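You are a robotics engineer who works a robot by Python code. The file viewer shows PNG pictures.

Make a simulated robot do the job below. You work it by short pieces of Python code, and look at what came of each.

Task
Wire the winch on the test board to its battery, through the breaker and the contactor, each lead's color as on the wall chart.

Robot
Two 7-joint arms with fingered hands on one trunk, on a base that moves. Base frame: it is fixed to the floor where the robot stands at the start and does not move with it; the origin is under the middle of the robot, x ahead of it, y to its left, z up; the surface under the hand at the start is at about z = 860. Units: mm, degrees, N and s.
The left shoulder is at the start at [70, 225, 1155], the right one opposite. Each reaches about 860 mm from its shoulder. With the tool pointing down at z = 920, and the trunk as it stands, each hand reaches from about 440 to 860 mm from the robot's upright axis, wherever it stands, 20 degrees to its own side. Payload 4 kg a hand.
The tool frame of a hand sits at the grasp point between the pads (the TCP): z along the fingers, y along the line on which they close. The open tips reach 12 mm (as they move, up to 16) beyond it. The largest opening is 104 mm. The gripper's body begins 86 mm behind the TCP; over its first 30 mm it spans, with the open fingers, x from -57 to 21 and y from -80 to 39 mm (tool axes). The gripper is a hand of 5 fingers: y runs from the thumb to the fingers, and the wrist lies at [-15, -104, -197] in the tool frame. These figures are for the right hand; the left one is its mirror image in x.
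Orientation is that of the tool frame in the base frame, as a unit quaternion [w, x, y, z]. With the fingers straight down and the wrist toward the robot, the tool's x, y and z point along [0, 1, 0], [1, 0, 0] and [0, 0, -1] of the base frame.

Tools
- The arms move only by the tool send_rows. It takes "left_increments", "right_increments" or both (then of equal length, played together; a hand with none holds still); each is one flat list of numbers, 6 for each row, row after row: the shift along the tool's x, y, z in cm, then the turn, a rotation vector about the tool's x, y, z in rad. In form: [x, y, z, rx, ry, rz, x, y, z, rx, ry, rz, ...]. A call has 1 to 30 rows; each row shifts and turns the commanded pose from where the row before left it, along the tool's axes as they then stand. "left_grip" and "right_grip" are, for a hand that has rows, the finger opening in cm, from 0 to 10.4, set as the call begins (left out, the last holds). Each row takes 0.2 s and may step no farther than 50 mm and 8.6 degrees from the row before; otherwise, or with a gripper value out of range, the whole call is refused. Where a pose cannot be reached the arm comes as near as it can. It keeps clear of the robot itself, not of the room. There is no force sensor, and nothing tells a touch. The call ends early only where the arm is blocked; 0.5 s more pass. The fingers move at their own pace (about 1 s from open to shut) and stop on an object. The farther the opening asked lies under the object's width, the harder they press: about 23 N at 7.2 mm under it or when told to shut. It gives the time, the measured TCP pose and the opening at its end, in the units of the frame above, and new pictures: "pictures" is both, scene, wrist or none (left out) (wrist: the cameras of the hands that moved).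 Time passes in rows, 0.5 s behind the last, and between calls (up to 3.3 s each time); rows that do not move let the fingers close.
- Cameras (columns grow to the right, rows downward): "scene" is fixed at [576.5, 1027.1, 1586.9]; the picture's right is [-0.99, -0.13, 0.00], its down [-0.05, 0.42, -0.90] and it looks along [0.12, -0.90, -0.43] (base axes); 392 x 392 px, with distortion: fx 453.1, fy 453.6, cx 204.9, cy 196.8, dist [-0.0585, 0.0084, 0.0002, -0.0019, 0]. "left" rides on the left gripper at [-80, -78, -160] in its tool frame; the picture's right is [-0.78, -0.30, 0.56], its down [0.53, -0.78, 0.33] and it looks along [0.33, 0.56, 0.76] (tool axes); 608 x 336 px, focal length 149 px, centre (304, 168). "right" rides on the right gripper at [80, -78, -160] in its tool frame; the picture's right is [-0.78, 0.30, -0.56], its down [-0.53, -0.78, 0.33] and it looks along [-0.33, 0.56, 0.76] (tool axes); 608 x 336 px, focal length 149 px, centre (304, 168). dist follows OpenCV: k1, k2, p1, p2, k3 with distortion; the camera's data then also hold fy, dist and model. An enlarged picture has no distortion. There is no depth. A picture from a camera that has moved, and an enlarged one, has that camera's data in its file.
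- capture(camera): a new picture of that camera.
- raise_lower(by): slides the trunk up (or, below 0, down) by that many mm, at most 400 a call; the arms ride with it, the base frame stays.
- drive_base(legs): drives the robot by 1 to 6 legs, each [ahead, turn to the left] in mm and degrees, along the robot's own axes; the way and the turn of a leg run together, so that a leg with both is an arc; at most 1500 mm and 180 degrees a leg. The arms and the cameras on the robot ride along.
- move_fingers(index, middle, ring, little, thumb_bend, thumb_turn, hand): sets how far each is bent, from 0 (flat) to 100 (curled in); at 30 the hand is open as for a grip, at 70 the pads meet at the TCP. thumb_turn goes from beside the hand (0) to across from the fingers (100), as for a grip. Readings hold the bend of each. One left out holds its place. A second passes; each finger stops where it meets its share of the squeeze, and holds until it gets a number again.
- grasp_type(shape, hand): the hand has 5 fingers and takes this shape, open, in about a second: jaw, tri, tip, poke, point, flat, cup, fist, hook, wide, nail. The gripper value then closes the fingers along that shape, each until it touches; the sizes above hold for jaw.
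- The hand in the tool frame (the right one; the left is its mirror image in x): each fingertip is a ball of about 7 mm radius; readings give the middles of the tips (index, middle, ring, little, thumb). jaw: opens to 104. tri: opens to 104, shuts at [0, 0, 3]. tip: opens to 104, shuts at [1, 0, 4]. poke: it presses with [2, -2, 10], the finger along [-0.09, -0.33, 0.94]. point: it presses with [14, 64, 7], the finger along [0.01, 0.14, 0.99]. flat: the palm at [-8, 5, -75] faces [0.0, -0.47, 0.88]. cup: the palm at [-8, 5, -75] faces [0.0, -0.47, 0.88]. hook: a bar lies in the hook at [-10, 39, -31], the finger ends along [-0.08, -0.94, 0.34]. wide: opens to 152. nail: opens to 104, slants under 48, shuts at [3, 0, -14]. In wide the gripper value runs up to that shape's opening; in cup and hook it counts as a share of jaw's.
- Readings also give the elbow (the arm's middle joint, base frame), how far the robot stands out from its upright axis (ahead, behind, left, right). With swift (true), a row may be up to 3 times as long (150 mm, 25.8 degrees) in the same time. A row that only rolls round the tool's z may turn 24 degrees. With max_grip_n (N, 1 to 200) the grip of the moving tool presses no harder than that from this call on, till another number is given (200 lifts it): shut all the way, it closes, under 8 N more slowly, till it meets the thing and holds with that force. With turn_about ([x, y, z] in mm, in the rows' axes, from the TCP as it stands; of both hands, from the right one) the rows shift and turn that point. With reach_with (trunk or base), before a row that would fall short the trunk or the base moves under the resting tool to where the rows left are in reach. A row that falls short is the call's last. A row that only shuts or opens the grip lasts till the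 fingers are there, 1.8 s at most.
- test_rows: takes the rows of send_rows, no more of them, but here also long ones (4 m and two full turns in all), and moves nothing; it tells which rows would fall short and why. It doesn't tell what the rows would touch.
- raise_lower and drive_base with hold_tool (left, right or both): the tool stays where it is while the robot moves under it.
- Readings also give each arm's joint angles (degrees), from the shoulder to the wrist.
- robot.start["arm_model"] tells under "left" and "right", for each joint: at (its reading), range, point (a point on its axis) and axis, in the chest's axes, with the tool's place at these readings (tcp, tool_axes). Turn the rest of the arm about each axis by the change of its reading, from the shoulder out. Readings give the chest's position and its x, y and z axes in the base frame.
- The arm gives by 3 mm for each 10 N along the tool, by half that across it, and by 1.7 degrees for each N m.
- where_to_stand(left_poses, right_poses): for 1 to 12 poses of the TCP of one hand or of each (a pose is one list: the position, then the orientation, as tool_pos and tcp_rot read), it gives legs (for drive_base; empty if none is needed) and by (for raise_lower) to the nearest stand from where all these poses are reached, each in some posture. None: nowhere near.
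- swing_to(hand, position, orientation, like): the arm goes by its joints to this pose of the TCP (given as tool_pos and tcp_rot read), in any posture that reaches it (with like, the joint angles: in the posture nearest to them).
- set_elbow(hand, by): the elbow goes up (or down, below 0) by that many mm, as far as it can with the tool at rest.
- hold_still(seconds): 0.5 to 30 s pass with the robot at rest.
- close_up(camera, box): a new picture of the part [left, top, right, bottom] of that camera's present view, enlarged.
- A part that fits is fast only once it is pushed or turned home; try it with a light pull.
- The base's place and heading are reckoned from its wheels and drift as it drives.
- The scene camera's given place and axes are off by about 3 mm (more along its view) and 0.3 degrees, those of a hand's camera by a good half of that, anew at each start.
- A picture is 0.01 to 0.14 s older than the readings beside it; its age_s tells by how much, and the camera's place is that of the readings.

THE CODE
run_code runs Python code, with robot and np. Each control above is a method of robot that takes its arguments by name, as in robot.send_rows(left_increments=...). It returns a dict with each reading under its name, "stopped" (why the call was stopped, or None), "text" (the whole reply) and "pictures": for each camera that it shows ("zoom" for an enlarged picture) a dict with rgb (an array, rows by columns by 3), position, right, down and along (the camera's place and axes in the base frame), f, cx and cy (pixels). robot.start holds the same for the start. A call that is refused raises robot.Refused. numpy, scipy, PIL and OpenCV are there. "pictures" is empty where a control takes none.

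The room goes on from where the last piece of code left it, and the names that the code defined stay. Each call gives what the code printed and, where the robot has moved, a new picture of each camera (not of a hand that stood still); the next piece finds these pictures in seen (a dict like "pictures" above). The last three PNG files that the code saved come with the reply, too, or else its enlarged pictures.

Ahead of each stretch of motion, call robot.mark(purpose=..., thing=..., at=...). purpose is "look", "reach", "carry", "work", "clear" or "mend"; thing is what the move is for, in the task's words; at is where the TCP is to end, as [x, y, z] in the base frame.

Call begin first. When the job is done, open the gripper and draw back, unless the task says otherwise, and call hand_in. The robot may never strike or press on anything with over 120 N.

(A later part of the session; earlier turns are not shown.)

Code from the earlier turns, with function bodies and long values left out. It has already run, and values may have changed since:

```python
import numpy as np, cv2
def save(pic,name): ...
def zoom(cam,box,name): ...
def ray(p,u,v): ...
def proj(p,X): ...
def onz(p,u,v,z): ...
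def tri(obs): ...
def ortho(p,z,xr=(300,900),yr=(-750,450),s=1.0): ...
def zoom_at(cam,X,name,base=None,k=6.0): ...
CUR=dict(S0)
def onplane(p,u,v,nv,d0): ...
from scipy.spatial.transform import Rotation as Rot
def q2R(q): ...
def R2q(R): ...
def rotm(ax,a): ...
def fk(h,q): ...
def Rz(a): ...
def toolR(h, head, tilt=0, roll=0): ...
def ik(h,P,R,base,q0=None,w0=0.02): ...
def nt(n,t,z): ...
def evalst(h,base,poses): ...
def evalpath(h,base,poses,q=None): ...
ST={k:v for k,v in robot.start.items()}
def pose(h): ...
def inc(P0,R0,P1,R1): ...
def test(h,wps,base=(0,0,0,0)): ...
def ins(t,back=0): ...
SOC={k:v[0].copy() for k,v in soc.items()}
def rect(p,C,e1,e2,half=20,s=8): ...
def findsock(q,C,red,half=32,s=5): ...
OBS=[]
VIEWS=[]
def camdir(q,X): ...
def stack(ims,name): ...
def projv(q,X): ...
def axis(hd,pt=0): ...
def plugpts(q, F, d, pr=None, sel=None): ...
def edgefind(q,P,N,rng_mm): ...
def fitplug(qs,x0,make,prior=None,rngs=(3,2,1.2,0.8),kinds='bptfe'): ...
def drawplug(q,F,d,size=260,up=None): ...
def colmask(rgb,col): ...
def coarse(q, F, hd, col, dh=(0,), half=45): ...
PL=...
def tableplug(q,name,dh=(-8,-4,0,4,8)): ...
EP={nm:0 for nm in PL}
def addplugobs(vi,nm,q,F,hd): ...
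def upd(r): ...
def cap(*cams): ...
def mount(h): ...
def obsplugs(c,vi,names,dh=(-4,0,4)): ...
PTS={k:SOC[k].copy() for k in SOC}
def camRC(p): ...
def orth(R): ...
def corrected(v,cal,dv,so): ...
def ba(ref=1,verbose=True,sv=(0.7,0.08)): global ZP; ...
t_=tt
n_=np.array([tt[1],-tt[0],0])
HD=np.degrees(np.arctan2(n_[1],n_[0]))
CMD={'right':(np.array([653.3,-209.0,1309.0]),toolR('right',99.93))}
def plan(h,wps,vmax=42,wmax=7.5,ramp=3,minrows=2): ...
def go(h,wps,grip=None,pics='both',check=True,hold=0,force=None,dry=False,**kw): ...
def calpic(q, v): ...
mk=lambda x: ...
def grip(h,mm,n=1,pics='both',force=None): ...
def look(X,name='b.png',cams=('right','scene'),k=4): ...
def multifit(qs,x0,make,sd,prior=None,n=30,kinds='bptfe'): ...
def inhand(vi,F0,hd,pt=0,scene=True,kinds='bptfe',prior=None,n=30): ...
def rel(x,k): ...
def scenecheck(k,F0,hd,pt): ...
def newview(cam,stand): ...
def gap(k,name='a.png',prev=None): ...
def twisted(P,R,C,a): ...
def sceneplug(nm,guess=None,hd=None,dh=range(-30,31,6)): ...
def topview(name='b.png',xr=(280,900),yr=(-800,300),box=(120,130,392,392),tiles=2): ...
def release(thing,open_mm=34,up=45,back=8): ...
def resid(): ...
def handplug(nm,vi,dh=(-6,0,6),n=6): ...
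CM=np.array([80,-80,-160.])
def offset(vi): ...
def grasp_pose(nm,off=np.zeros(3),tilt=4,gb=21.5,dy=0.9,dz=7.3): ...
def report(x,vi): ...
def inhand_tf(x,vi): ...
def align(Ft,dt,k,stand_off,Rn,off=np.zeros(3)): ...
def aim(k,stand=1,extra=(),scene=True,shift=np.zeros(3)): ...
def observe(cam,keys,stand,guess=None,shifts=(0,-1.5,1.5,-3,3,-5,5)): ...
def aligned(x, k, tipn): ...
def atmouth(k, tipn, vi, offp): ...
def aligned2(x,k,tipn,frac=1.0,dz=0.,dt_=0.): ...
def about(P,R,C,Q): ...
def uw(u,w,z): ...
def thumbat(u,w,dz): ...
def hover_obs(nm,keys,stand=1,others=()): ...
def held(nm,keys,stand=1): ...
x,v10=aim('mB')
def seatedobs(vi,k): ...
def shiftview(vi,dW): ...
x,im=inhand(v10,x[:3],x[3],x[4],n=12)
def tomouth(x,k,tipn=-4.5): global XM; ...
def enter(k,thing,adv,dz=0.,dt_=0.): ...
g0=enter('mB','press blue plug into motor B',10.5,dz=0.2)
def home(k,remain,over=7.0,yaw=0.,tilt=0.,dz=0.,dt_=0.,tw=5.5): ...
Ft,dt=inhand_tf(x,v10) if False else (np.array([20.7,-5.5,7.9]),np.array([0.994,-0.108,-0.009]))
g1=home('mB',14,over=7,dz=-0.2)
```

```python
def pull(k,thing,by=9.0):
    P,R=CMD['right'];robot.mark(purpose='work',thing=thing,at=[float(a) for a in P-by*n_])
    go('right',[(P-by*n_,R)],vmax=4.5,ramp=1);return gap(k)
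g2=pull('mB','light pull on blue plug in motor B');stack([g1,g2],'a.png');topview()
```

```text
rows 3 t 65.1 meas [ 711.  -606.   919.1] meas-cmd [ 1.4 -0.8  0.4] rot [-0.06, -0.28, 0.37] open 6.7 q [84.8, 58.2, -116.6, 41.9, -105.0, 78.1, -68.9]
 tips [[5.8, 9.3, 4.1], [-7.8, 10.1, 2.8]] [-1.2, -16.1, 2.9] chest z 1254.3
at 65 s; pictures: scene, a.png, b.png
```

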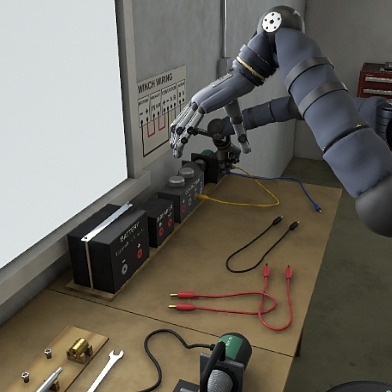

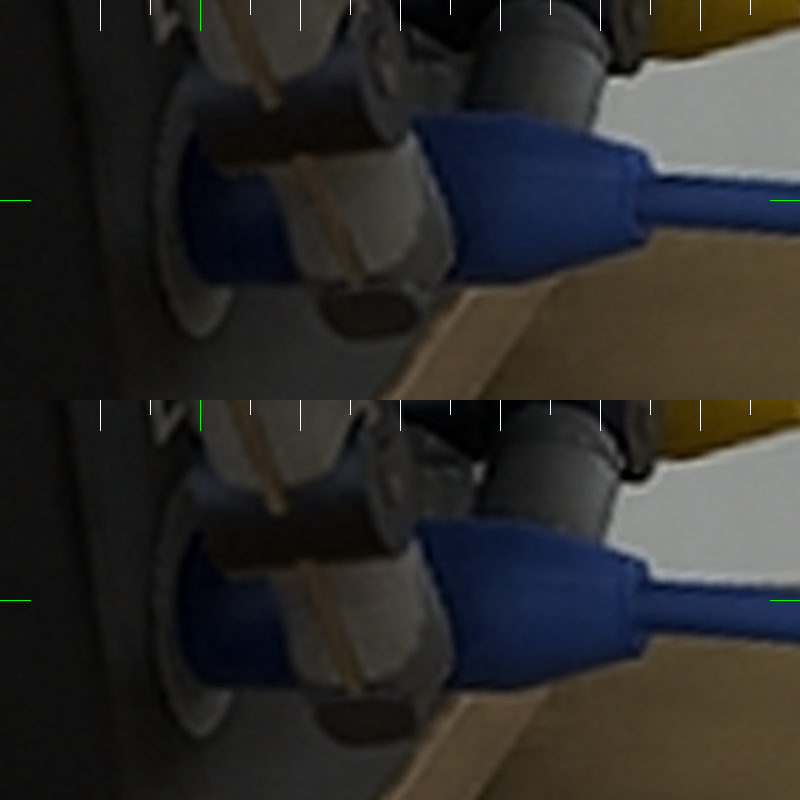

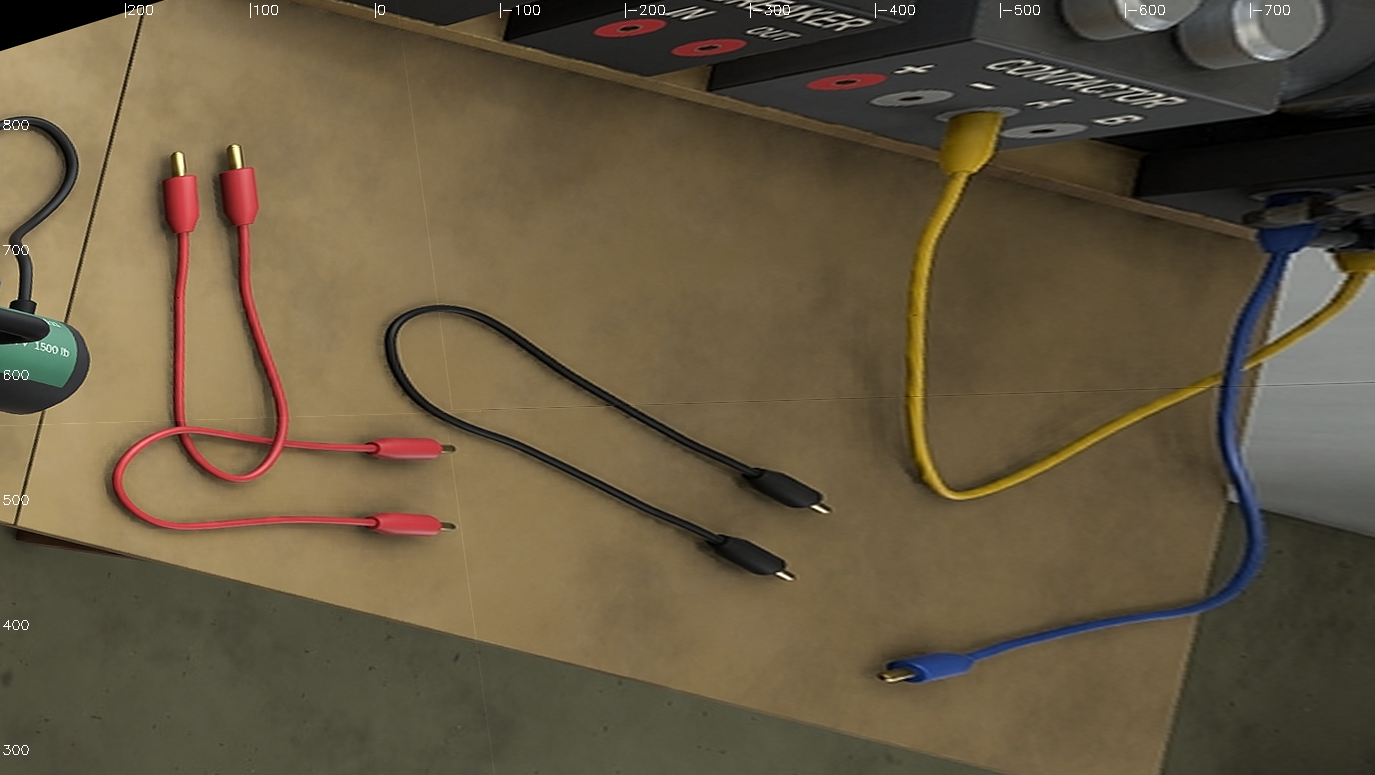

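```python
stack([sceneplug('B2',[363,-426],100,dh=range(-12,13,6))],'a.png')
off=np.array([1.,-1.5,-1.5])
G,RG=grasp_pose('B2',off,tilt=3,gb=20,dy=0.5,dz=8.0)
P,R=CMD['right'];Pr=P+[0,0,45]-8*n_
W=[(0.5*(Pr+G)+[0,0,70],toolR('right',40,2)),(G+[0,0,28],RG)]
pre=SOC['cB']-105*n_+[0,0,8]
W2=[(G,RG),(G+[10,0,45],RG),(0.5*(G+pre)+[0,0,60],toolR('right',40,2)),(pre,toolR('right',HD-5,2)),(pre+95*n_,toolR('right',HD-5,2))]
print(test('right',[(Pr,R)]+W+W2))
```

```text
B2 [ 363.5 -417.2  866. ] hd 103.1 coarse 0.83 score 0.82
every row is in reach
right fingertips at the last pose, as now bent (base frame): [[772.0, -430.0, 917.0], [758.0, -426.0, 918.0], [745.0, -407.0, 985.0], [734.0, -401.0, 990.0], [774.0, -404.0, 918.0]]
at 65 s; pictures: scene, a.png
```

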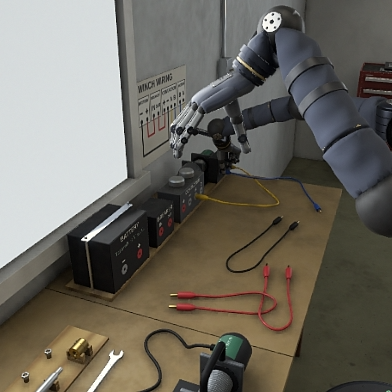

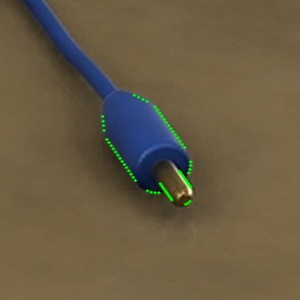

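```python
release('blue plug in motor B',open_mm=32)
robot.mark(purpose='reach',thing="blue lead's second plug",at=[float(a) for a in G])
r=go('right',W,vmax=42);resid()
v11,off=hover_obs('B2',['c+','c-','cB','out','in'],others=['K1','K2'])
stack([gap('mB'),gap('mA')],'b.png')
```

```text
released t 67.8 open 30.6 [-0.2 -1.2 -0.2]
rows 20 t 72.3 meas [ 367.9 -438.3  900.9] meas-cmd [-0.6 -0.   0.4] rot [0.01, 0.06, 0.1] open 30.6 q [42.6, 125.7, -111.5, 125.1, -117.8, -12.0, -166.0]
 tips [[8.0, 23.1, 4.0], [-8.9, 23.4, 3.8]] [0.3, -25.1, 2.5] chest z 1254.4
resid tool [-0.6 -0.   0.4] cam [-1.   1.2  1.7]
right c+ sh 0.0 off(t,z)=0.0 0.4 sc 0.96 r 13.50 res 0.04 OK
right c- sh 0.0 off(t,z)=0.4 0.4 sc 0.93 r 13.51 res 0.04 OK
right cB sh 0.0 off(t,z)=1.0 0.5 sc 0.94 r 13.51 res 0.04 OK
right out sh 0.0 off(t,z)=-0.7 0.3 sc 0.96 r 13.52 res 0.03 OK
right K1 [ 505.  -334.8  865.3] -117.6 sc 0.69 med 0.11 inl 0.79 False
right K2 [ 452.  -306.4  865.2] -118.0 sc 0.69 med 0.10 inl 0.82 False
hand B2 [ 364.4 -416.2  866.3] hd 102.9 coarse 0.96 score 0.86
B2 [ 363.6 -416.6  866.3] hd 103.2 coarse 0.79 score 0.80
offset [ 2.7 -3.2 -3.4] ZP 866.263693682146
at 72 s; pictures: scene, right, a.png, b.png
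```

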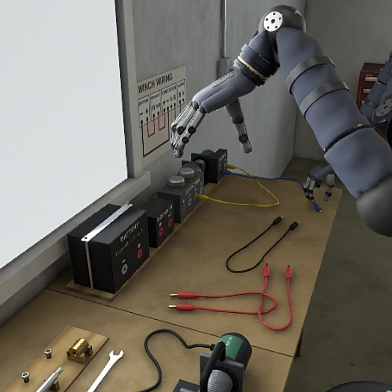

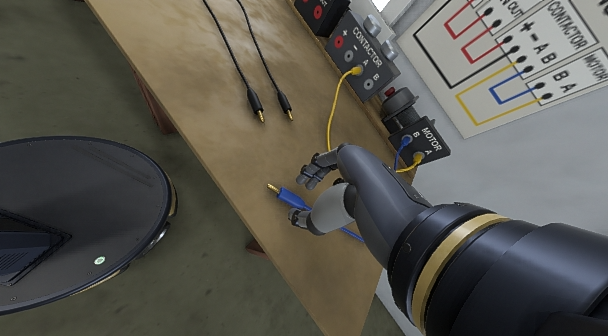

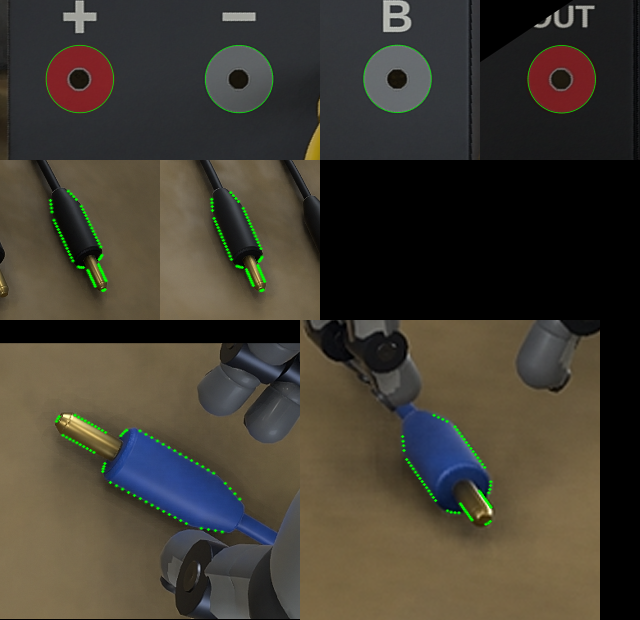

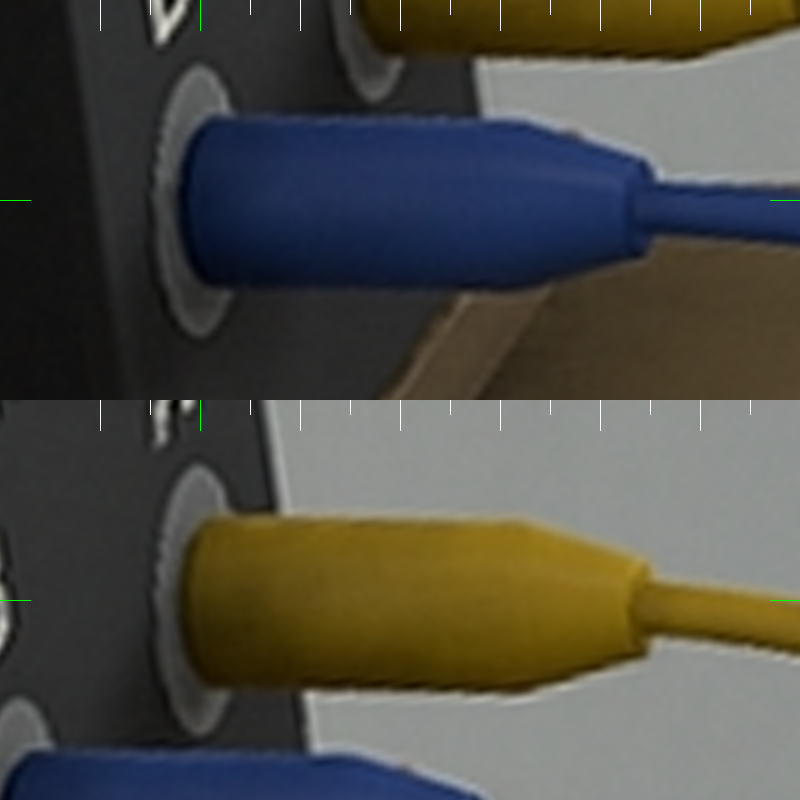

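```python
def pickdown(nm,off,tilt=3.5,gb=20.0,dy=-0.5,dz=8.3,force=11):
    G,RG=grasp_pose(nm,off,tilt=tilt,gb=gb,dy=dy,dz=dz);print('G',G)
    go('right',[(G+[0,0,14],RG),(G,RG)],vmax=14,ramp=1.5,pics=None)
    grip('right',0,n=3,force=force);return G,RG
G,RG=pickdown('B2',off)
x,v12=held('B2',['c+','c-','cB'])
```

```text
G [ 372.1 -438.8  871.1]
rows 4 t 73.5 meas [ 370.7 -441.4  872.8] meas-cmd [-1.4 -2.6  1.7] rot [-0.01, 0.17, 0.03] open 30.6 q [54.0, 122.5, -120.2, 121.1, -121.5, -8.7, -165.0]
 tips [[8.0, 23.1, 4.0], [-8.9, 23.4, 3.8]] [0.3, -25.1, 2.5] chest z 1256.1
t 75.4 meas-cmd [-1.7 -2.5  2. ] open 9.3 tips [[8.2, 11.9, 4.8], [-8.7, 13.0, 3.8]] [-1.2, -13.2, 3.2] [65.0, 65.0, 100.0, 100.0, 66.0, 100.0]
right c+ sh 0.0 off(t,z)=0.1 0.2 sc 0.96 r 13.54 res 0.04 OK
right c- sh 0.0 off(t,z)=0.2 0.2 sc 0.93 r 13.54 res 0.04 OK
right cB sh 0.0 off(t,z)=0.5 0.1 sc 0.94 r 13.54 res 0.04 OK
plug F [ 362.4 -417.2  866.9] hd 107.6 pitch 0.2 med 0.13 score 0.69
front in camera-implied tool [20.4 -3.1  8.6] yaw in tool -4.7, pitch rel tool -3.3 offset [ 1.9 -1.9 -3.1]
at 75 s; pictures: scene, right, a.png
```

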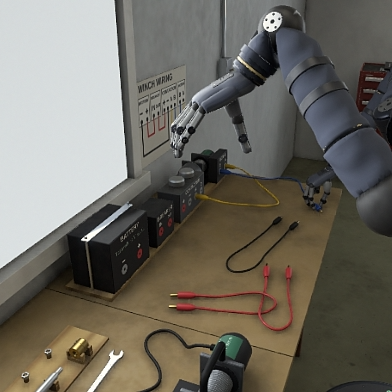

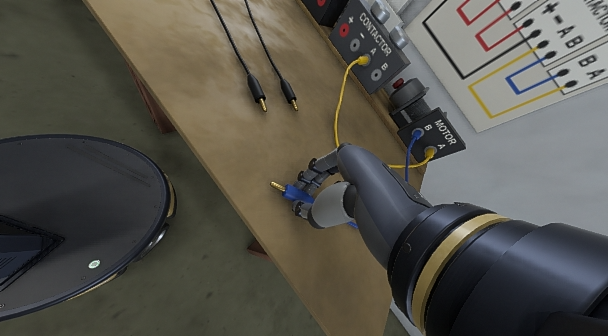

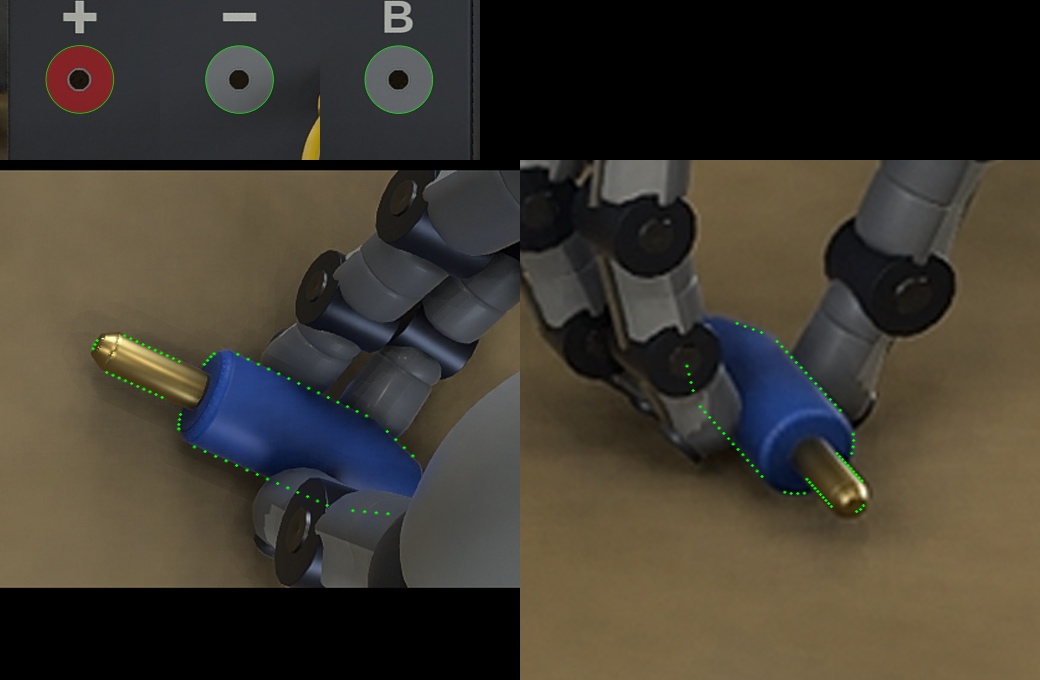

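```python
def prepose(k,offp,camgap=26):
    so=max(55,camgap+dt@(CM-Ft)-20);pre,RI=align(Ft,dt,k,so,toolR('right',HD,3),off=np.array(offp,float));print('standoff %.0f'%so,pre);return pre,RI,so
Ft,dt=inhand_tf(x,v12)
pre,RI,so=prepose('cB',[-0.5,2.5,-1.5])
P,R=CMD['right']
W=[(P+[12,0,42],toolR('right',99,3)),(np.array([530,-425,955.]),toolR('right',40,3)),(pre-14*n_+[0,0,12],RI),(pre,RI)]
robot.mark(purpose='carry',thing='blue lead to contactor B',at=[float(a) for a in pre+(so+20)*n_])
r=go('right',W,vmax=34,wmax=8);resid()
x,v13=aim('cB',extra=['c-','c+']);topview()
```

```text
standoff 62 [ 678.7 -394.9  919.6]
rows 20 t 79.8 meas [ 678.  -396.6  920.8] meas-cmd [-0.7 -1.7  1.2] rot [-0.03, 0.14, 0.14] open 8.8 q [90.9, 58.9, -116.7, 85.8, -110.1, 94.3, -29.5]
 tips [[9.8, 12.8, 3.9], [-8.7, 13.0, 3.8]] [-0.9, -12.8, 3.2] chest z 1255.2
resid tool [-0.7 -1.7  1.2] cam [-2.5 -0.6  1.3]
right cB sh -1.5 off(t,z)=0.8 1.7 sc 0.89 r 13.31 res 0.11 OK
right c- sh -1.5 off(t,z)=-0.0 1.3 sc 0.83 r 13.38 res 0.13 OK
plug F [ 701.1 -401.3  914.5] hd -12.6 pitch 0.5 med 0.11 score 0.71
front in camera-implied tool [21.3 -3.   9.1] yaw in tool -6.3, pitch rel tool -2.7 offset [-0.8  2.3 -2.7]
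tip rel socket n,t,z: -60.7 0.4 0.9   yaw 1.5 pitch 0.5
at 80 s; pictures: scene, right, a.png, b.png
```

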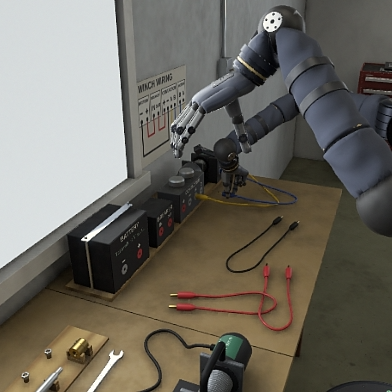

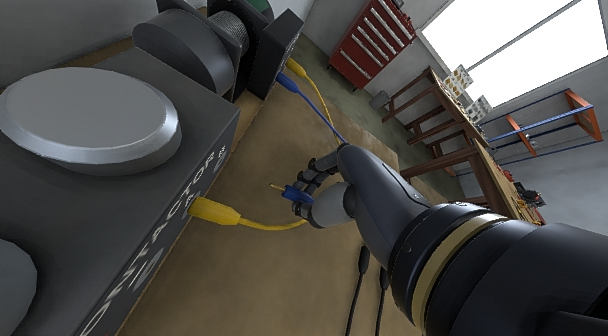

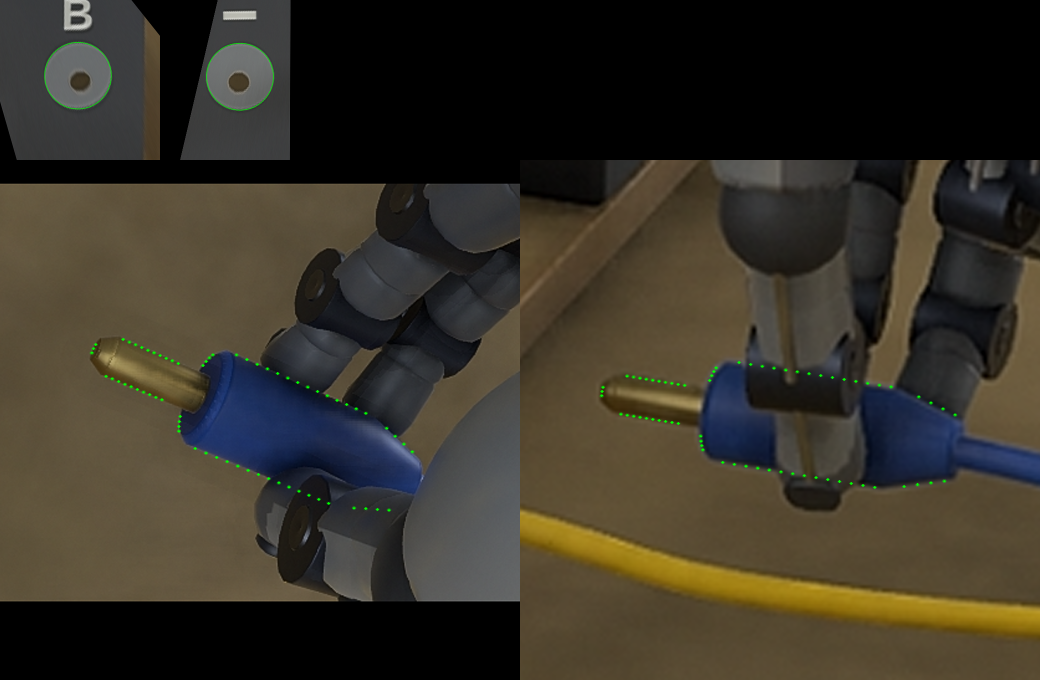

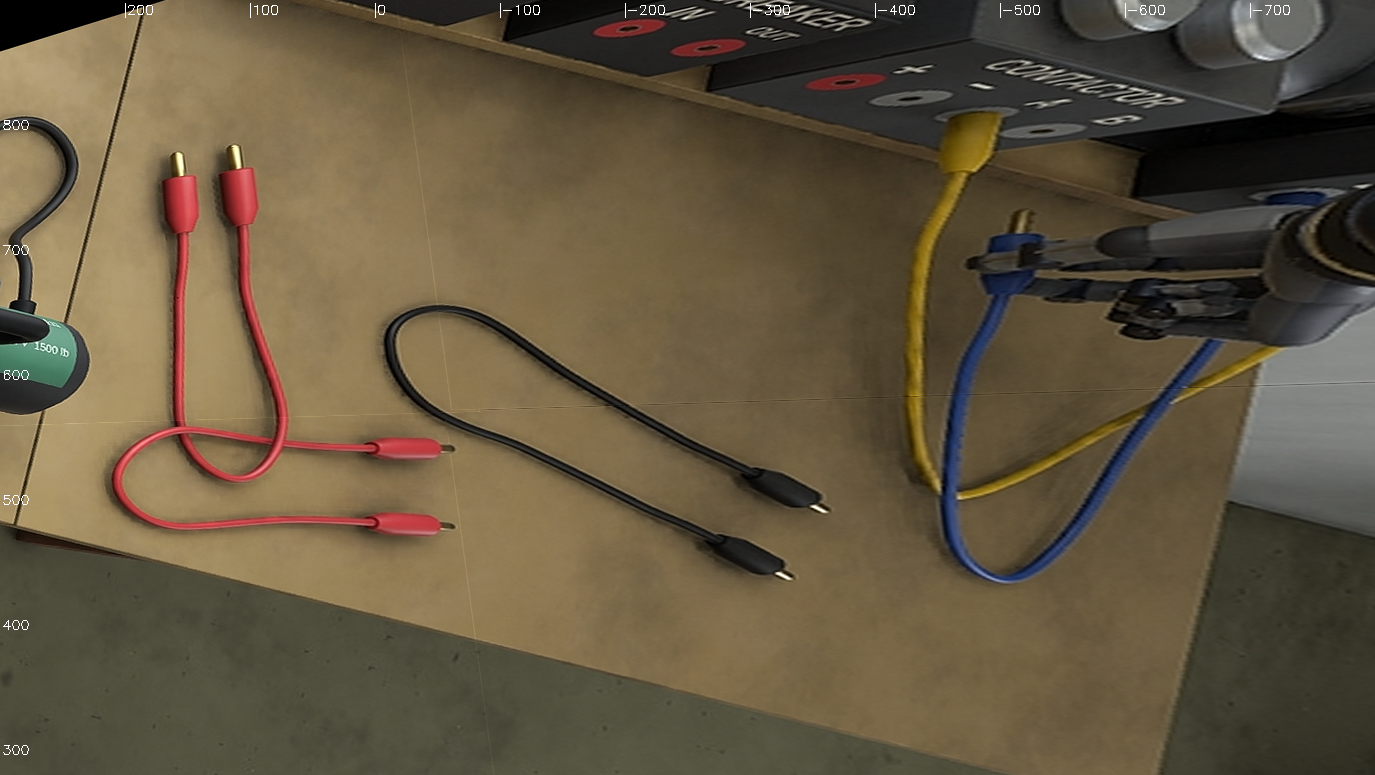

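```python
Ft,dt=inhand_tf(x,v13)
def tomouth(x,k,tipn=-4.5):
    A1=aligned2(x,k,tipn-16);A2=aligned2(x,k,tipn)
    r=go('right',[A1,A2],vmax=20,wmax=5,ramp=1.6);resid()
    y,im=scenecheck(k,SOC[k]+(tipn-20)*n_,HD,0);return y,im
y,im=tomouth(x,'cB')
acr=y[1]+20*np.sin(np.radians(y[2]));print('across',acr)
if abs(acr)<1.3 and abs(y[2])<2.5:
    g0=enter('cB','press blue plug into contactor B',10.5-y[0],dz=-0.8*acr);stack([im,g0],'a.png')
else: stack([im],'a.png')
```

```text
rows 5 t 81.4 meas [ 731.9 -407.6  920.4] meas-cmd [-1.6  0.2  1.3] rot [-0.2, -0.13, 0.39] open 10.4 q [88.4, 50.9, -115.0, 68.2, -107.5, 92.1, -38.2]
 tips [[8.0, 11.9, 3.9], [-7.5, 12.3, 2.9]] [0.7, -13.9, 2.5] chest z 1255.2
resid tool [-1.6  0.2  1.3] cam [-3.4  1.2  0.1]
scene: shift along n -1.5, across -0.9 (dir [-0.44, 0.9]), pitch 0.5 score 0.73 | tip rel socket n -6.0 across -0.7
across -0.6962916997659591
rows 4 t 82.7 meas [ 743.7 -411.7  920.4] meas-cmd [-1.4 -1.   0.7] rot [-0.2, -0.13, 0.39] open 10.8 q [87.8, 49.1, -114.7, 63.9, -107.2, 91.3, -40.5]
 tips [[8.0, 11.9, 3.9], [-7.5, 12.3, 2.9]] [-0.7, -13.3, 2.8] chest z 1255.2
at 83 s; pictures: scene, right, a.png
```

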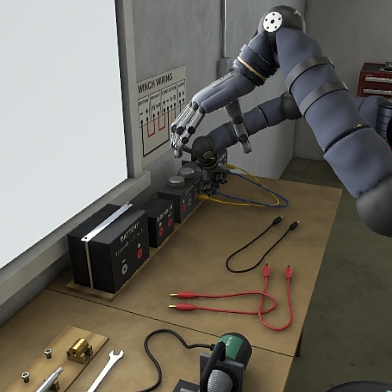

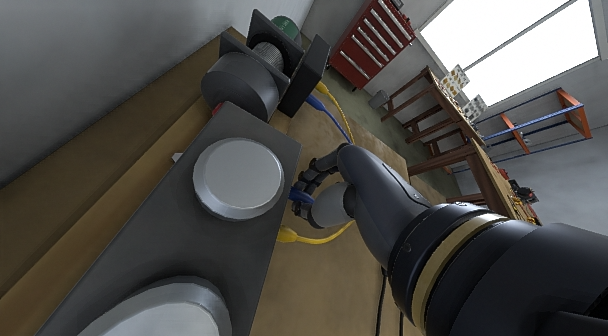

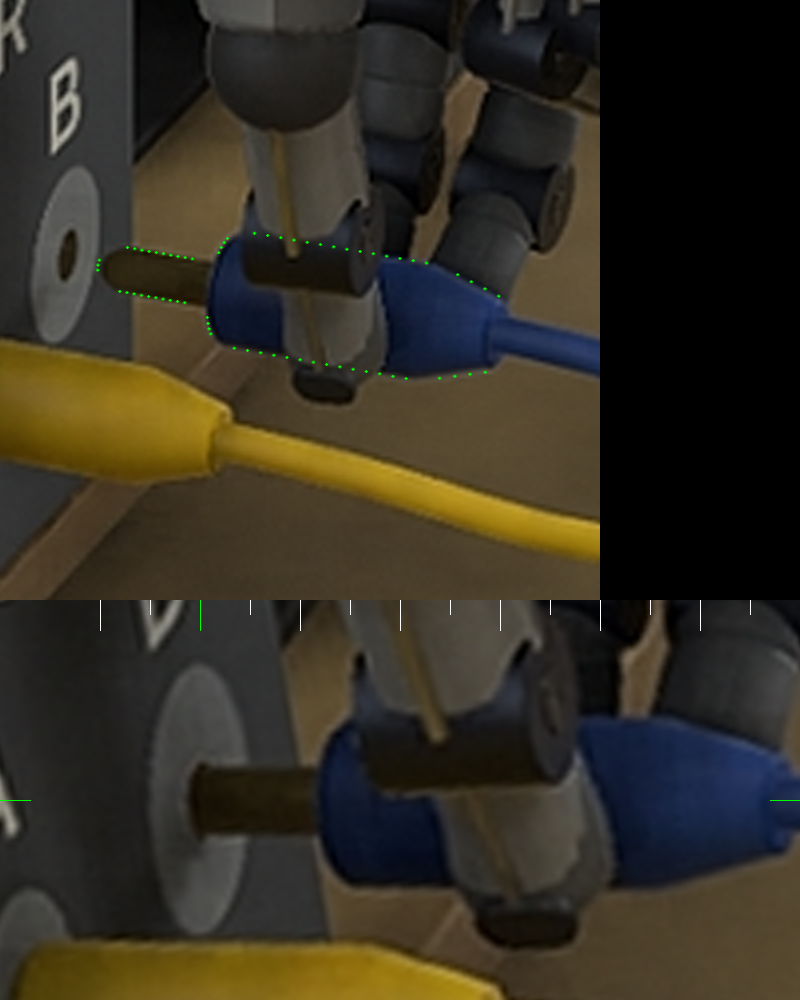

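```python
g1=home('cB',14.6,over=7,yaw=2.5,tilt=1.5,dz=-0.2);stack([g0,g1,gap('cA')],'a.png')
```

```text
rows 8 t 84.8 meas [ 758.9 -415.7  919.3] meas-cmd [-7.1  0.3 -0.1] rot [-0.15, 0.69, -0.38] open 7.6 q [87.0, 47.3, -114.4, 59.4, -108.1, 89.1, -43.9]
 tips [[7.1, 12.4, 3.8], [-8.9, 13.5, 4.4]] [-1.6, -12.6, 3.3] chest z 1255.0
at 85 s; pictures: scene, right, a.png
```

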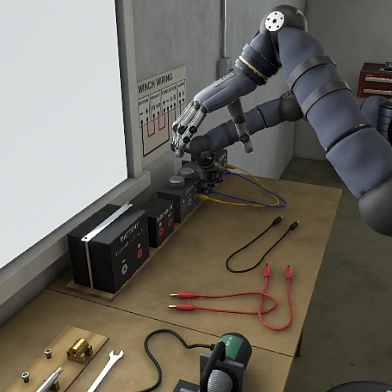

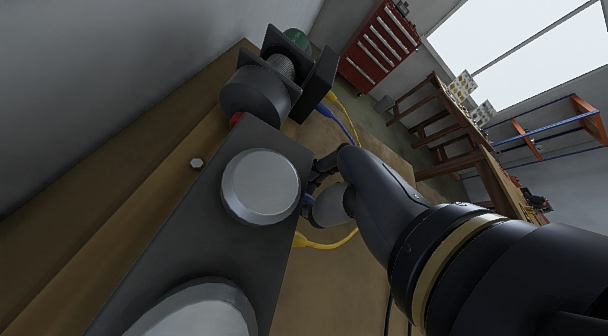

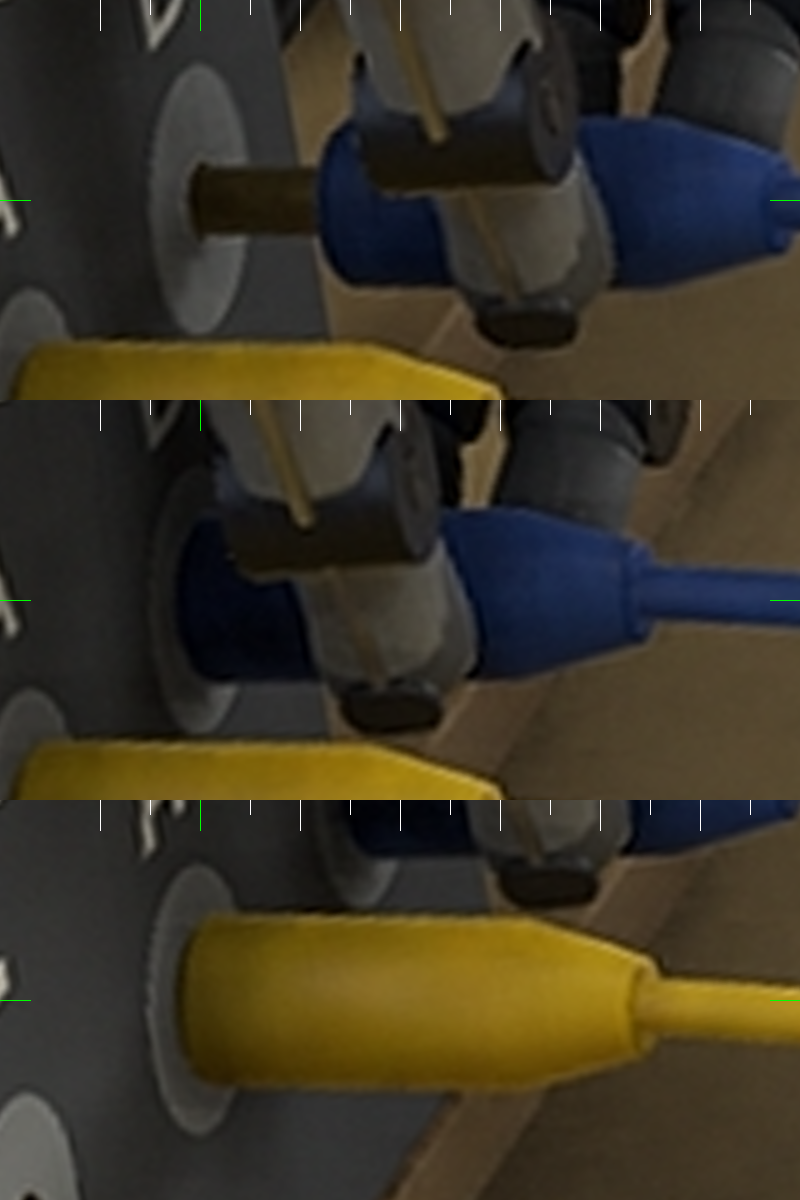

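```python
g2=pull('cB','light pull on blue plug in contactor B',by=10);stack([g1,g2],'a.png')
B0=np.array([112.1,9.2,0]);H0=9.93
def test2(wps,head,shift=(0,0),dzc=0,pre=()):
    # wps in the room, for a base turned to `head`, shifted, and the trunk raised by dzc; pre: waypoints before the base moves
    Q=Rz(head-H0);sh=np.array([shift[0],shift[1],dzc]);P0,R0=CMD['right'];rows=[]
    L=list(pre)+[(Q.T@(np.array(P,float)-B0-sh)+B0,Q.T@R) for P,R in wps]
    for P,R in L: rows+=inc(P0,R0,P,R);P0,R0=np.array(P,float),R
    t=robot.test_rows(right_increments=[float(a) for a in rows])['text'].split('\n')[0];return t[:170]
def seq(nm,k,hd=None,xy=None,tilt=3):
    F,h=PL[nm];h=h if hd is None else hd;G=(np.array(F) if xy is None else np.array([*xy,ZP]))-20*axis(h)+[0,0,6];RG=toolR('right',h,3.5);RI=toolR('right',HD-5,tilt)
    pre=SOC[k]-103*n_+[0,0,7]
    return [(G+[0,0,45],RG),(G,RG),(G+[0,0,50],RG),(pre,RI),(pre+92*n_,RI),(pre+75*n_+[0,0,50],RI)]
PRE=[(CMD['right'][0]+[0,0,45]-8*n_,CMD['right'][1]),(np.array([450,-380,1000.]),toolR('right',-100,3))]
for head in(45,55,65,76):
    print('heading',head)
    print('  red2 ',test2(seq('R2a','out')+seq('R2b','c+'),head,pre=PRE))
    print('  red1 ',test2(seq('R1a','in')+seq('R1b','bat+',tilt=7),head,pre=PRE))
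    print('  black',test2(seq('K1','bat-',tilt=7)+seq('K2','c-'),head,pre=PRE))
```

```text
rows 4 t 85.9 meas [ 757.  -415.5  919.7] meas-cmd [ 0.7 -2.   0.3] rot [-0.25, 0.12, -0.04] open 7.7 q [87.5, 48.6, -114.5, 62.2, -108.8, 89.2, -42.4]
 tips [[7.5, 12.5, 4.0], [-7.9, 13.5, 4.9]] [0.2, -11.4, 2.7] chest z 1254.8
heading 45
  red2  every row is in reach
  red1  every row is in reach
  black right hand would fall short: row 7, 8 (row 7: joint 4 at its end (1 is at the shoulder); short by 27.0 mm and 0.0 degrees; another posture of the arm reaches the last pos
heading 55
  red2  every row is in reach
  red1  every row is in reach
  black every row is in reach
heading 65
  red2  every row is in reach
  red1  every row is in reach
  black every row is in reach
heading 76
  red2  every row is in reach
  red1  every row is in reach
  black right hand would fall short: row 9, 10, 11 (row 9: joint 2, 3 at its end (1 is at the shoulder); short by 11.0 mm and 2.0 degrees; another posture of the arm reaches the
at 86 s; pictures: scene, a.png
```

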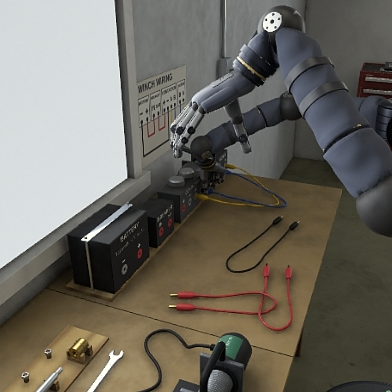

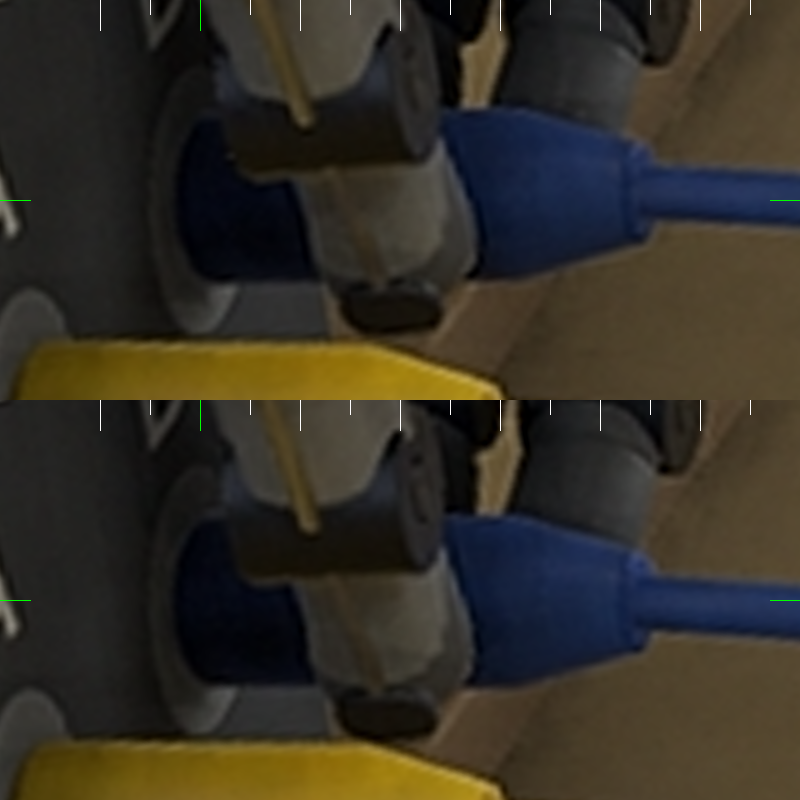

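```python
release('blue plug in contactor B',open_mm=30,back=10)
F,hd=PL['R2a'];G=F-20*axis(hd)
robot.mark(purpose='reach',thing='red lead for breaker OUT',at=[float(G[0]),float(G[1]),872.])
r=go('right',[(np.array([425,-365,985.]),toolR('right',-115,3))],vmax=42,wmax=8.2,pics=None)
Pb,Rb=CMD['right'];c0=np.array(ST['chest position']);a0=np.array(ST['chest axes'])
r=upd(robot.drive_base(legs=[[0,50]]));print(r['text'])
cap('right','left','scene')
```

```text
released t 88.3 open 31.5 [-1.1 -1.6 -1.9]
rows 15 t 91.7 meas [ 423.4 -364.6  985.2] meas-cmd [-1.6  0.4  0.2] rot [0.01, -0.0, -0.0] open 31.5 q [89.6, 95.9, -103.5, 116.9, -67.2, 100.7, 57.1]
 tips [[7.6, 21.5, 4.0], [-8.8, 22.3, 2.6]] [-0.2, -22.5, 3.6] chest z 1254.6
t: 94.5
left_tool_pos: [249.3, 603.5, 1318.3]
left_tcp_rot: [0.0, 0.252, 0.968, 0.0]
left_opening: 103.3
left_shape: jaw
left_bend: [30.0, 30.0, 30.0, 30.0, 30.0, 97.0]
left_fingertips: [[-6.7, 58.0, 3.0], [10.9, 58.8, 4.6], [27.9, 59.3, -0.1], [42.5, 57.0, -18.8], [0.1, -59.5, 1.9]]
left_joint angles: [99.4, 31.6, -54.8, 87.9, 64.9, -107.3, 45.1]
left_elbow: [-51.9, 507.0, 1314.2]
right_tool_pos: [599.3, 15.8, 985.5]
right_tcp_rot: [0.015, 0.847, -0.53, 0.021]
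right_opening: 31.5
right_shape: tri
right_bend: [58.0, 58.0, 95.0, 96.0, 58.0, 100.0]
right_fingertips: [[7.6, 21.5, 4.0], [-8.8, 22.3, 2.6], [-25.2, -7.1, -56.2], [-36.2, -8.7, -61.6], [-0.2, -22.5, 3.6]]
right_joint angles: [89.5, 95.9, -103.4, 117.0, -67.2, 100.8, 57.1]
right_elbow: [623.5, -216.3, 1251.6]
trunk travel left (down, up): [-750.0, 190.0]
robot x, y, heading: [112.4, 10.8, 60.9]
stands out: [662.0, 270.0, 464.0, 619.0]
chest position: [112.1, 8.9, 1254.6]
chest axes: [[0.488, 0.8728, -0.0001], [-0.8728, 0.488, 0.0004], [0.0003, -0.0001, 1.0]]
at 95 s; pictures: scene, right, left
```

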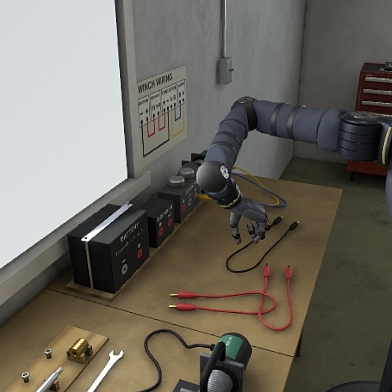

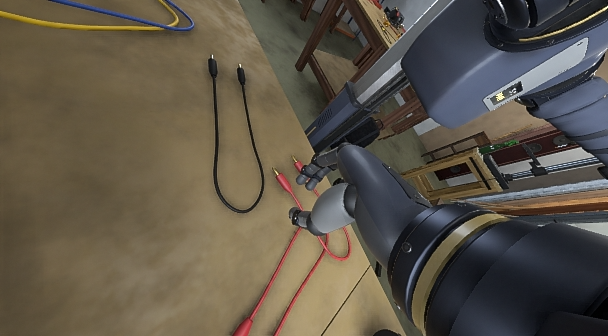

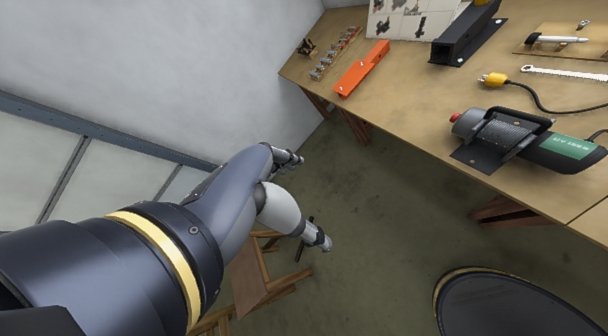

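```python
a1=np.array(ST['chest axes']);dh=np.degrees(np.arctan2(a1[0,1],a1[0,0])-np.arctan2(a0[0,1],a0[0,0]));print(dh)
Q=Rz(dh);Pn=Q@(Pb-[112.1,9.1,0])+[112.1,9.0,0];Rn=Q@Rb;CMD['right']=(Pn,Rn)
Pm,Rm=pose('right');print(Pm-Pn,np.degrees(Rot.from_matrix(Rm@Rn.T).as_rotvec()));resid()
def obsplugs(c,vi,names,dh=(-4,0,4)):
    row=[];v=VIEWS[vi];p=calpic(CUR[c],v);H,W=p['rgb'].shape[:2]
    for nm in names:
        key='%s#%d'%(nm,EP[nm])
        if key in PTS: PL[nm]=(PTS[key]+15*axis(PL[nm][1]),PL[nm][1])
        C=np.array(PL[nm][0])-15*axis(PL[nm][1]);u,w=proj(p,C)
        if not(8<u<W-8 and 8<w<H-8): continue
        q=calpic(zoom_at(c,C,'tmp',base={c:p}),v);F,hd,sc,med,inl=tableplug(q,nm,dh)
        ok=sc>0.65 and inl>0.7
        print(c,nm,F-PL[nm][0],'%.1f sc %.2f med %.2f inl %.2f'%(hd,sc,med,inl),ok);row.append(drawplug(q,F,axis(hd),160))
        if ok: addplugobs(vi,nm,q,F,hd)
    return np.hstack(row) if row else None
observe('right',[],2);v14=len(VIEWS)-1
stack([obsplugs('right',v14,['K1','K2','R2a','R2b','R1a'])],'a.png')
```

```text
50.856267815206856
[-0.5  0.3  0.5] [-0.   0.2  0.1]
resid tool [-0.5  0.3  0.5] cam [-2.   1.  -0.5]
right K1 [6.3 5.7 0. ] -115.4 sc 0.85 med 0.15 inl 0.86 True
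right K2 [1.9 3.  0. ] -116.9 sc 0.83 med 0.16 inl 0.75 True
right R2a [-0.   3.4  0. ] -90.1 sc 0.97 med 0.09 inl 0.84 True
right R2b [0.1 3.  0. ] -92.7 sc 0.59 med 0.11 inl 0.92 False
at 95 s; pictures: a.png
```

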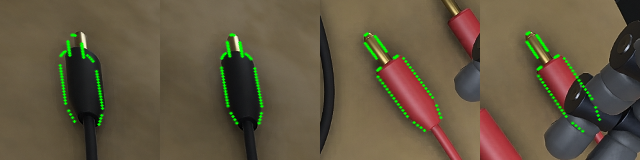

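```python
OBS[:]=[o for o in OBS if not(o['v']==v14 and o['k']=='K1#0')]
ba(sv=(1.0,0.08));off=offset(v14);print('offset',off)
for nm in['K1','K2','R1a','R1b','R2a','R2b']: PL[nm]=(PTS[nm+'#0']+15*axis(PL[nm][1]),PL[nm][1])
PL['R2a']=(PL['R2a'][0],-90.6)
G,RG=grasp_pose('R2a',off,tilt=3.5,gb=20,dy=-0.5,dz=8.3)
r=go('right',[(G+[0,0,28],RG)],vmax=32,grip=34);resid()
v15,off=hover_obs('R2a',[],stand=2,others=['K1','K2','R2a','R2b','R1a'])
```

```text
rms 0.11 worst [(2, 'R1a#0', np.float64(0.47)), (3, 'K2#0', np.float64(0.35)), (12, 'K2#0', np.float64(0.32)), (3, 'Y2#0', np.float64(0.27))]
right [-1.95 -1.   -2.87  0.   -0.04  0.08] +- [0.96 0.76 1.27 0.06 0.05 0.07]
left [ 0.5   0.55 -2.28  0.07 -0.05  0.15] +- [1.34 1.33 1.51 0.12 0.09 0.1 ]
scene [ 2.88  5.53  2.2  -0.1  -0.2  -0.18] +- [1.97 1.63 2.19 0.03 0.07 0.07]
stands {0: array([-1.48,  0.91,  0.15]), 2: array([-0.6 , -3.53, -0.33])}
view 17 right [-0.23  1.33 -1.09  0.02 -0.02 -0.  ]
view 18 right [-0.09  0.45 -0.35 -0.01  0.   -0.01]
view 19 right [-0.75 -0.36 -0.15  0.   -0.01  0.01]
view 20 right [ 0.02 -0.13 -0.09  0.01  0.    0.01]
plug axis z 866.4 socket z 913.7 sd [0.58 0.57 1.7 ]
offset [ 0.9  6.1 -1.3]
rows 7 t 96.4 meas [541.1 -10.1 903.3] meas-cmd [-0.7 -1.6  1.9] rot [0.18, 0.07, 0.19] open 34.4 q [79.8, 102.9, -113.8, 121.8, -68.8, 72.6, 69.4]
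 tips [[7.8, 24.2, 4.4], [-9.3, 23.6, 3.1]] [0.1, -24.8, 2.6] chest z 1254.6
resid tool [-0.7 -1.6  1.9] cam [-0.3 -1.3  0.2]
right K1 [6.3 2.9 0. ] -116.5 sc 0.82 med 0.27 inl 0.50 False
right K2 [7.4 3.1 0. ] -117.0 sc 0.84 med 0.08 inl 0.77 True
right R2a [ 1.  -0.1  0. ] -90.5 sc 0.92 med 0.06 inl 0.92 True
right R2b [ 1.3 -0.3  0. ] -92.5 sc 0.57 med 0.11 inl 0.92 False
hand R2a [541.  -34.7 866.2] hd -91.0 coarse 0.93 score 0.88
R2a [541.5 -34.1 866.2] hd -90.6 coarse 0.82 score 0.80
offset [ 1.8  8.5 -3.3] ZP 866.2303116041323
at 96 s; pictures: scene, right, a.png
```

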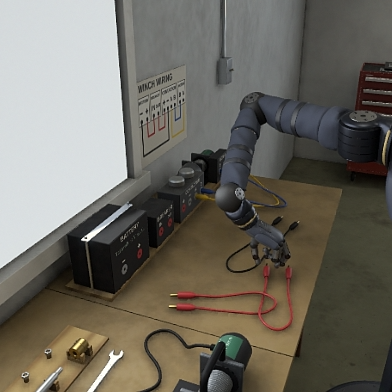

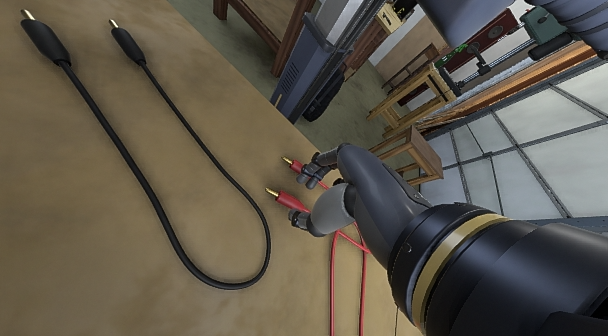

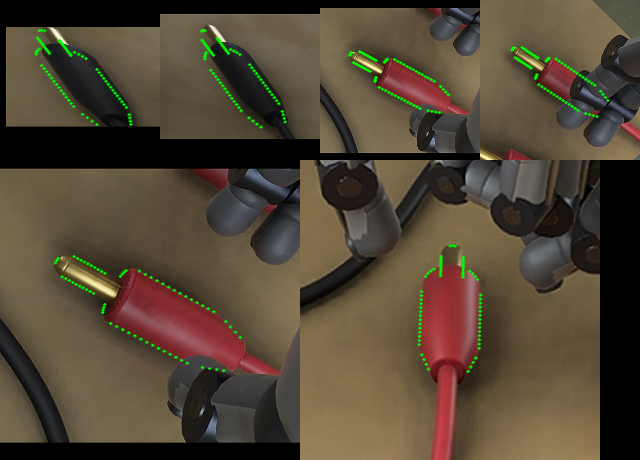

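```python
OBS[:]=[o for o in OBS if not(o['v']==v15 and o['k'][0]=='K')]
ba(sv=(1.0,0.08));off=offset(v15);print('offset',off)
handplug('R2a',v15,dh=(0,))
G,RG=pickdown('R2a',off)
def held(nm,keys,stand=2,others=(),pre=None):
    ims=[observe('right',keys,stand)];vi=len(VIEWS)-1
    if others: ims.append(obsplugs('right',vi,others))
    ba(sv=(1.0,0.08),verbose=False)
    x,im=inhand(vi,PL[nm][0]+[0,0,0.5],PL[nm][1]+3,1,n=16);report(x,vi);ims.append(im);stack(ims,'a.png');EP[nm]+=1;return x,vi
x,v16=held('R2a',[],others=['R2b'])
```

```text
rms 0.11 worst [(2, 'R1a#0', np.float64(0.47)), (3, 'K2#0', np.float64(0.34)), (12, 'K2#0', np.float64(0.32)), (3, 'Y2#0', np.float64(0.27))]
right [-1.97 -1.03 -2.88  0.   -0.04  0.08] +- [0.96 0.76 1.27 0.06 0.05 0.07]
left [ 0.5   0.55 -2.26  0.07 -0.05  0.15] +- [1.34 1.33 1.5  0.12 0.09 0.1 ]
scene [ 2.85  5.55  2.2  -0.1  -0.2  -0.18] +- [1.97 1.63 2.19 0.03 0.07 0.07]
stands {0: array([-1.47,  0.91,  0.15]), 2: array([-1.  , -3.45, -0.32])}
view 18 right [-0.08  0.45 -0.34 -0.01  0.   -0.01]
view 19 right [-0.75 -0.33 -0.16  0.   -0.01  0.01]
view 20 right [-0.22  0.04 -0.25  0.   -0.01  0.01]
view 21 right [ 0.18 -0.31  0.09  0.01  0.   -0.  ]
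plug axis z 866.4 socket z 913.7 sd [0.58 0.57 1.7 ]
offset [ 1.6  7.7 -1.9]
hand R2a [541.4 -34.6 866.4] hd -90.6 coarse 0.93 score 0.84
G [542.8  -6.8 872.8]
rows 4 t 97.5 meas [543.4  -8.4 874.6] meas-cmd [ 0.6 -1.6  1.8] rot [0.18, 0.07, 0.16] open 34.4 q [77.4, 98.9, -117.0, 118.6, -69.0, 67.2, 67.4]
 tips [[7.8, 24.2, 4.4], [-9.3, 23.6, 3.1]] [0.1, -24.8, 2.6] chest z 1254.6
t 99.4 meas-cmd [ 0.4 -1.5  2.3] open 10.5 tips [[10.3, 9.9, 4.2], [-9.1, 12.4, 3.8]] [-1.0, -15.0, 3.3] [66.0, 66.0, 98.0, 99.0, 65.0, 100.0]
right R2b [ 0.8 -1.5  0. ] -93.3 sc 0.56 med 0.09 inl 0.90 False
plug F [544.6 -35.5 864.8] hd -86.1 pitch -1.2 med 0.14 score 0.63
front in camera-implied tool [20.2 -3.9 12.2] yaw in tool -4.5, pitch rel tool -4.7 offset [ 1.9  7.7 -3.1]
at 99 s; pictures: scene, right, a.png
```

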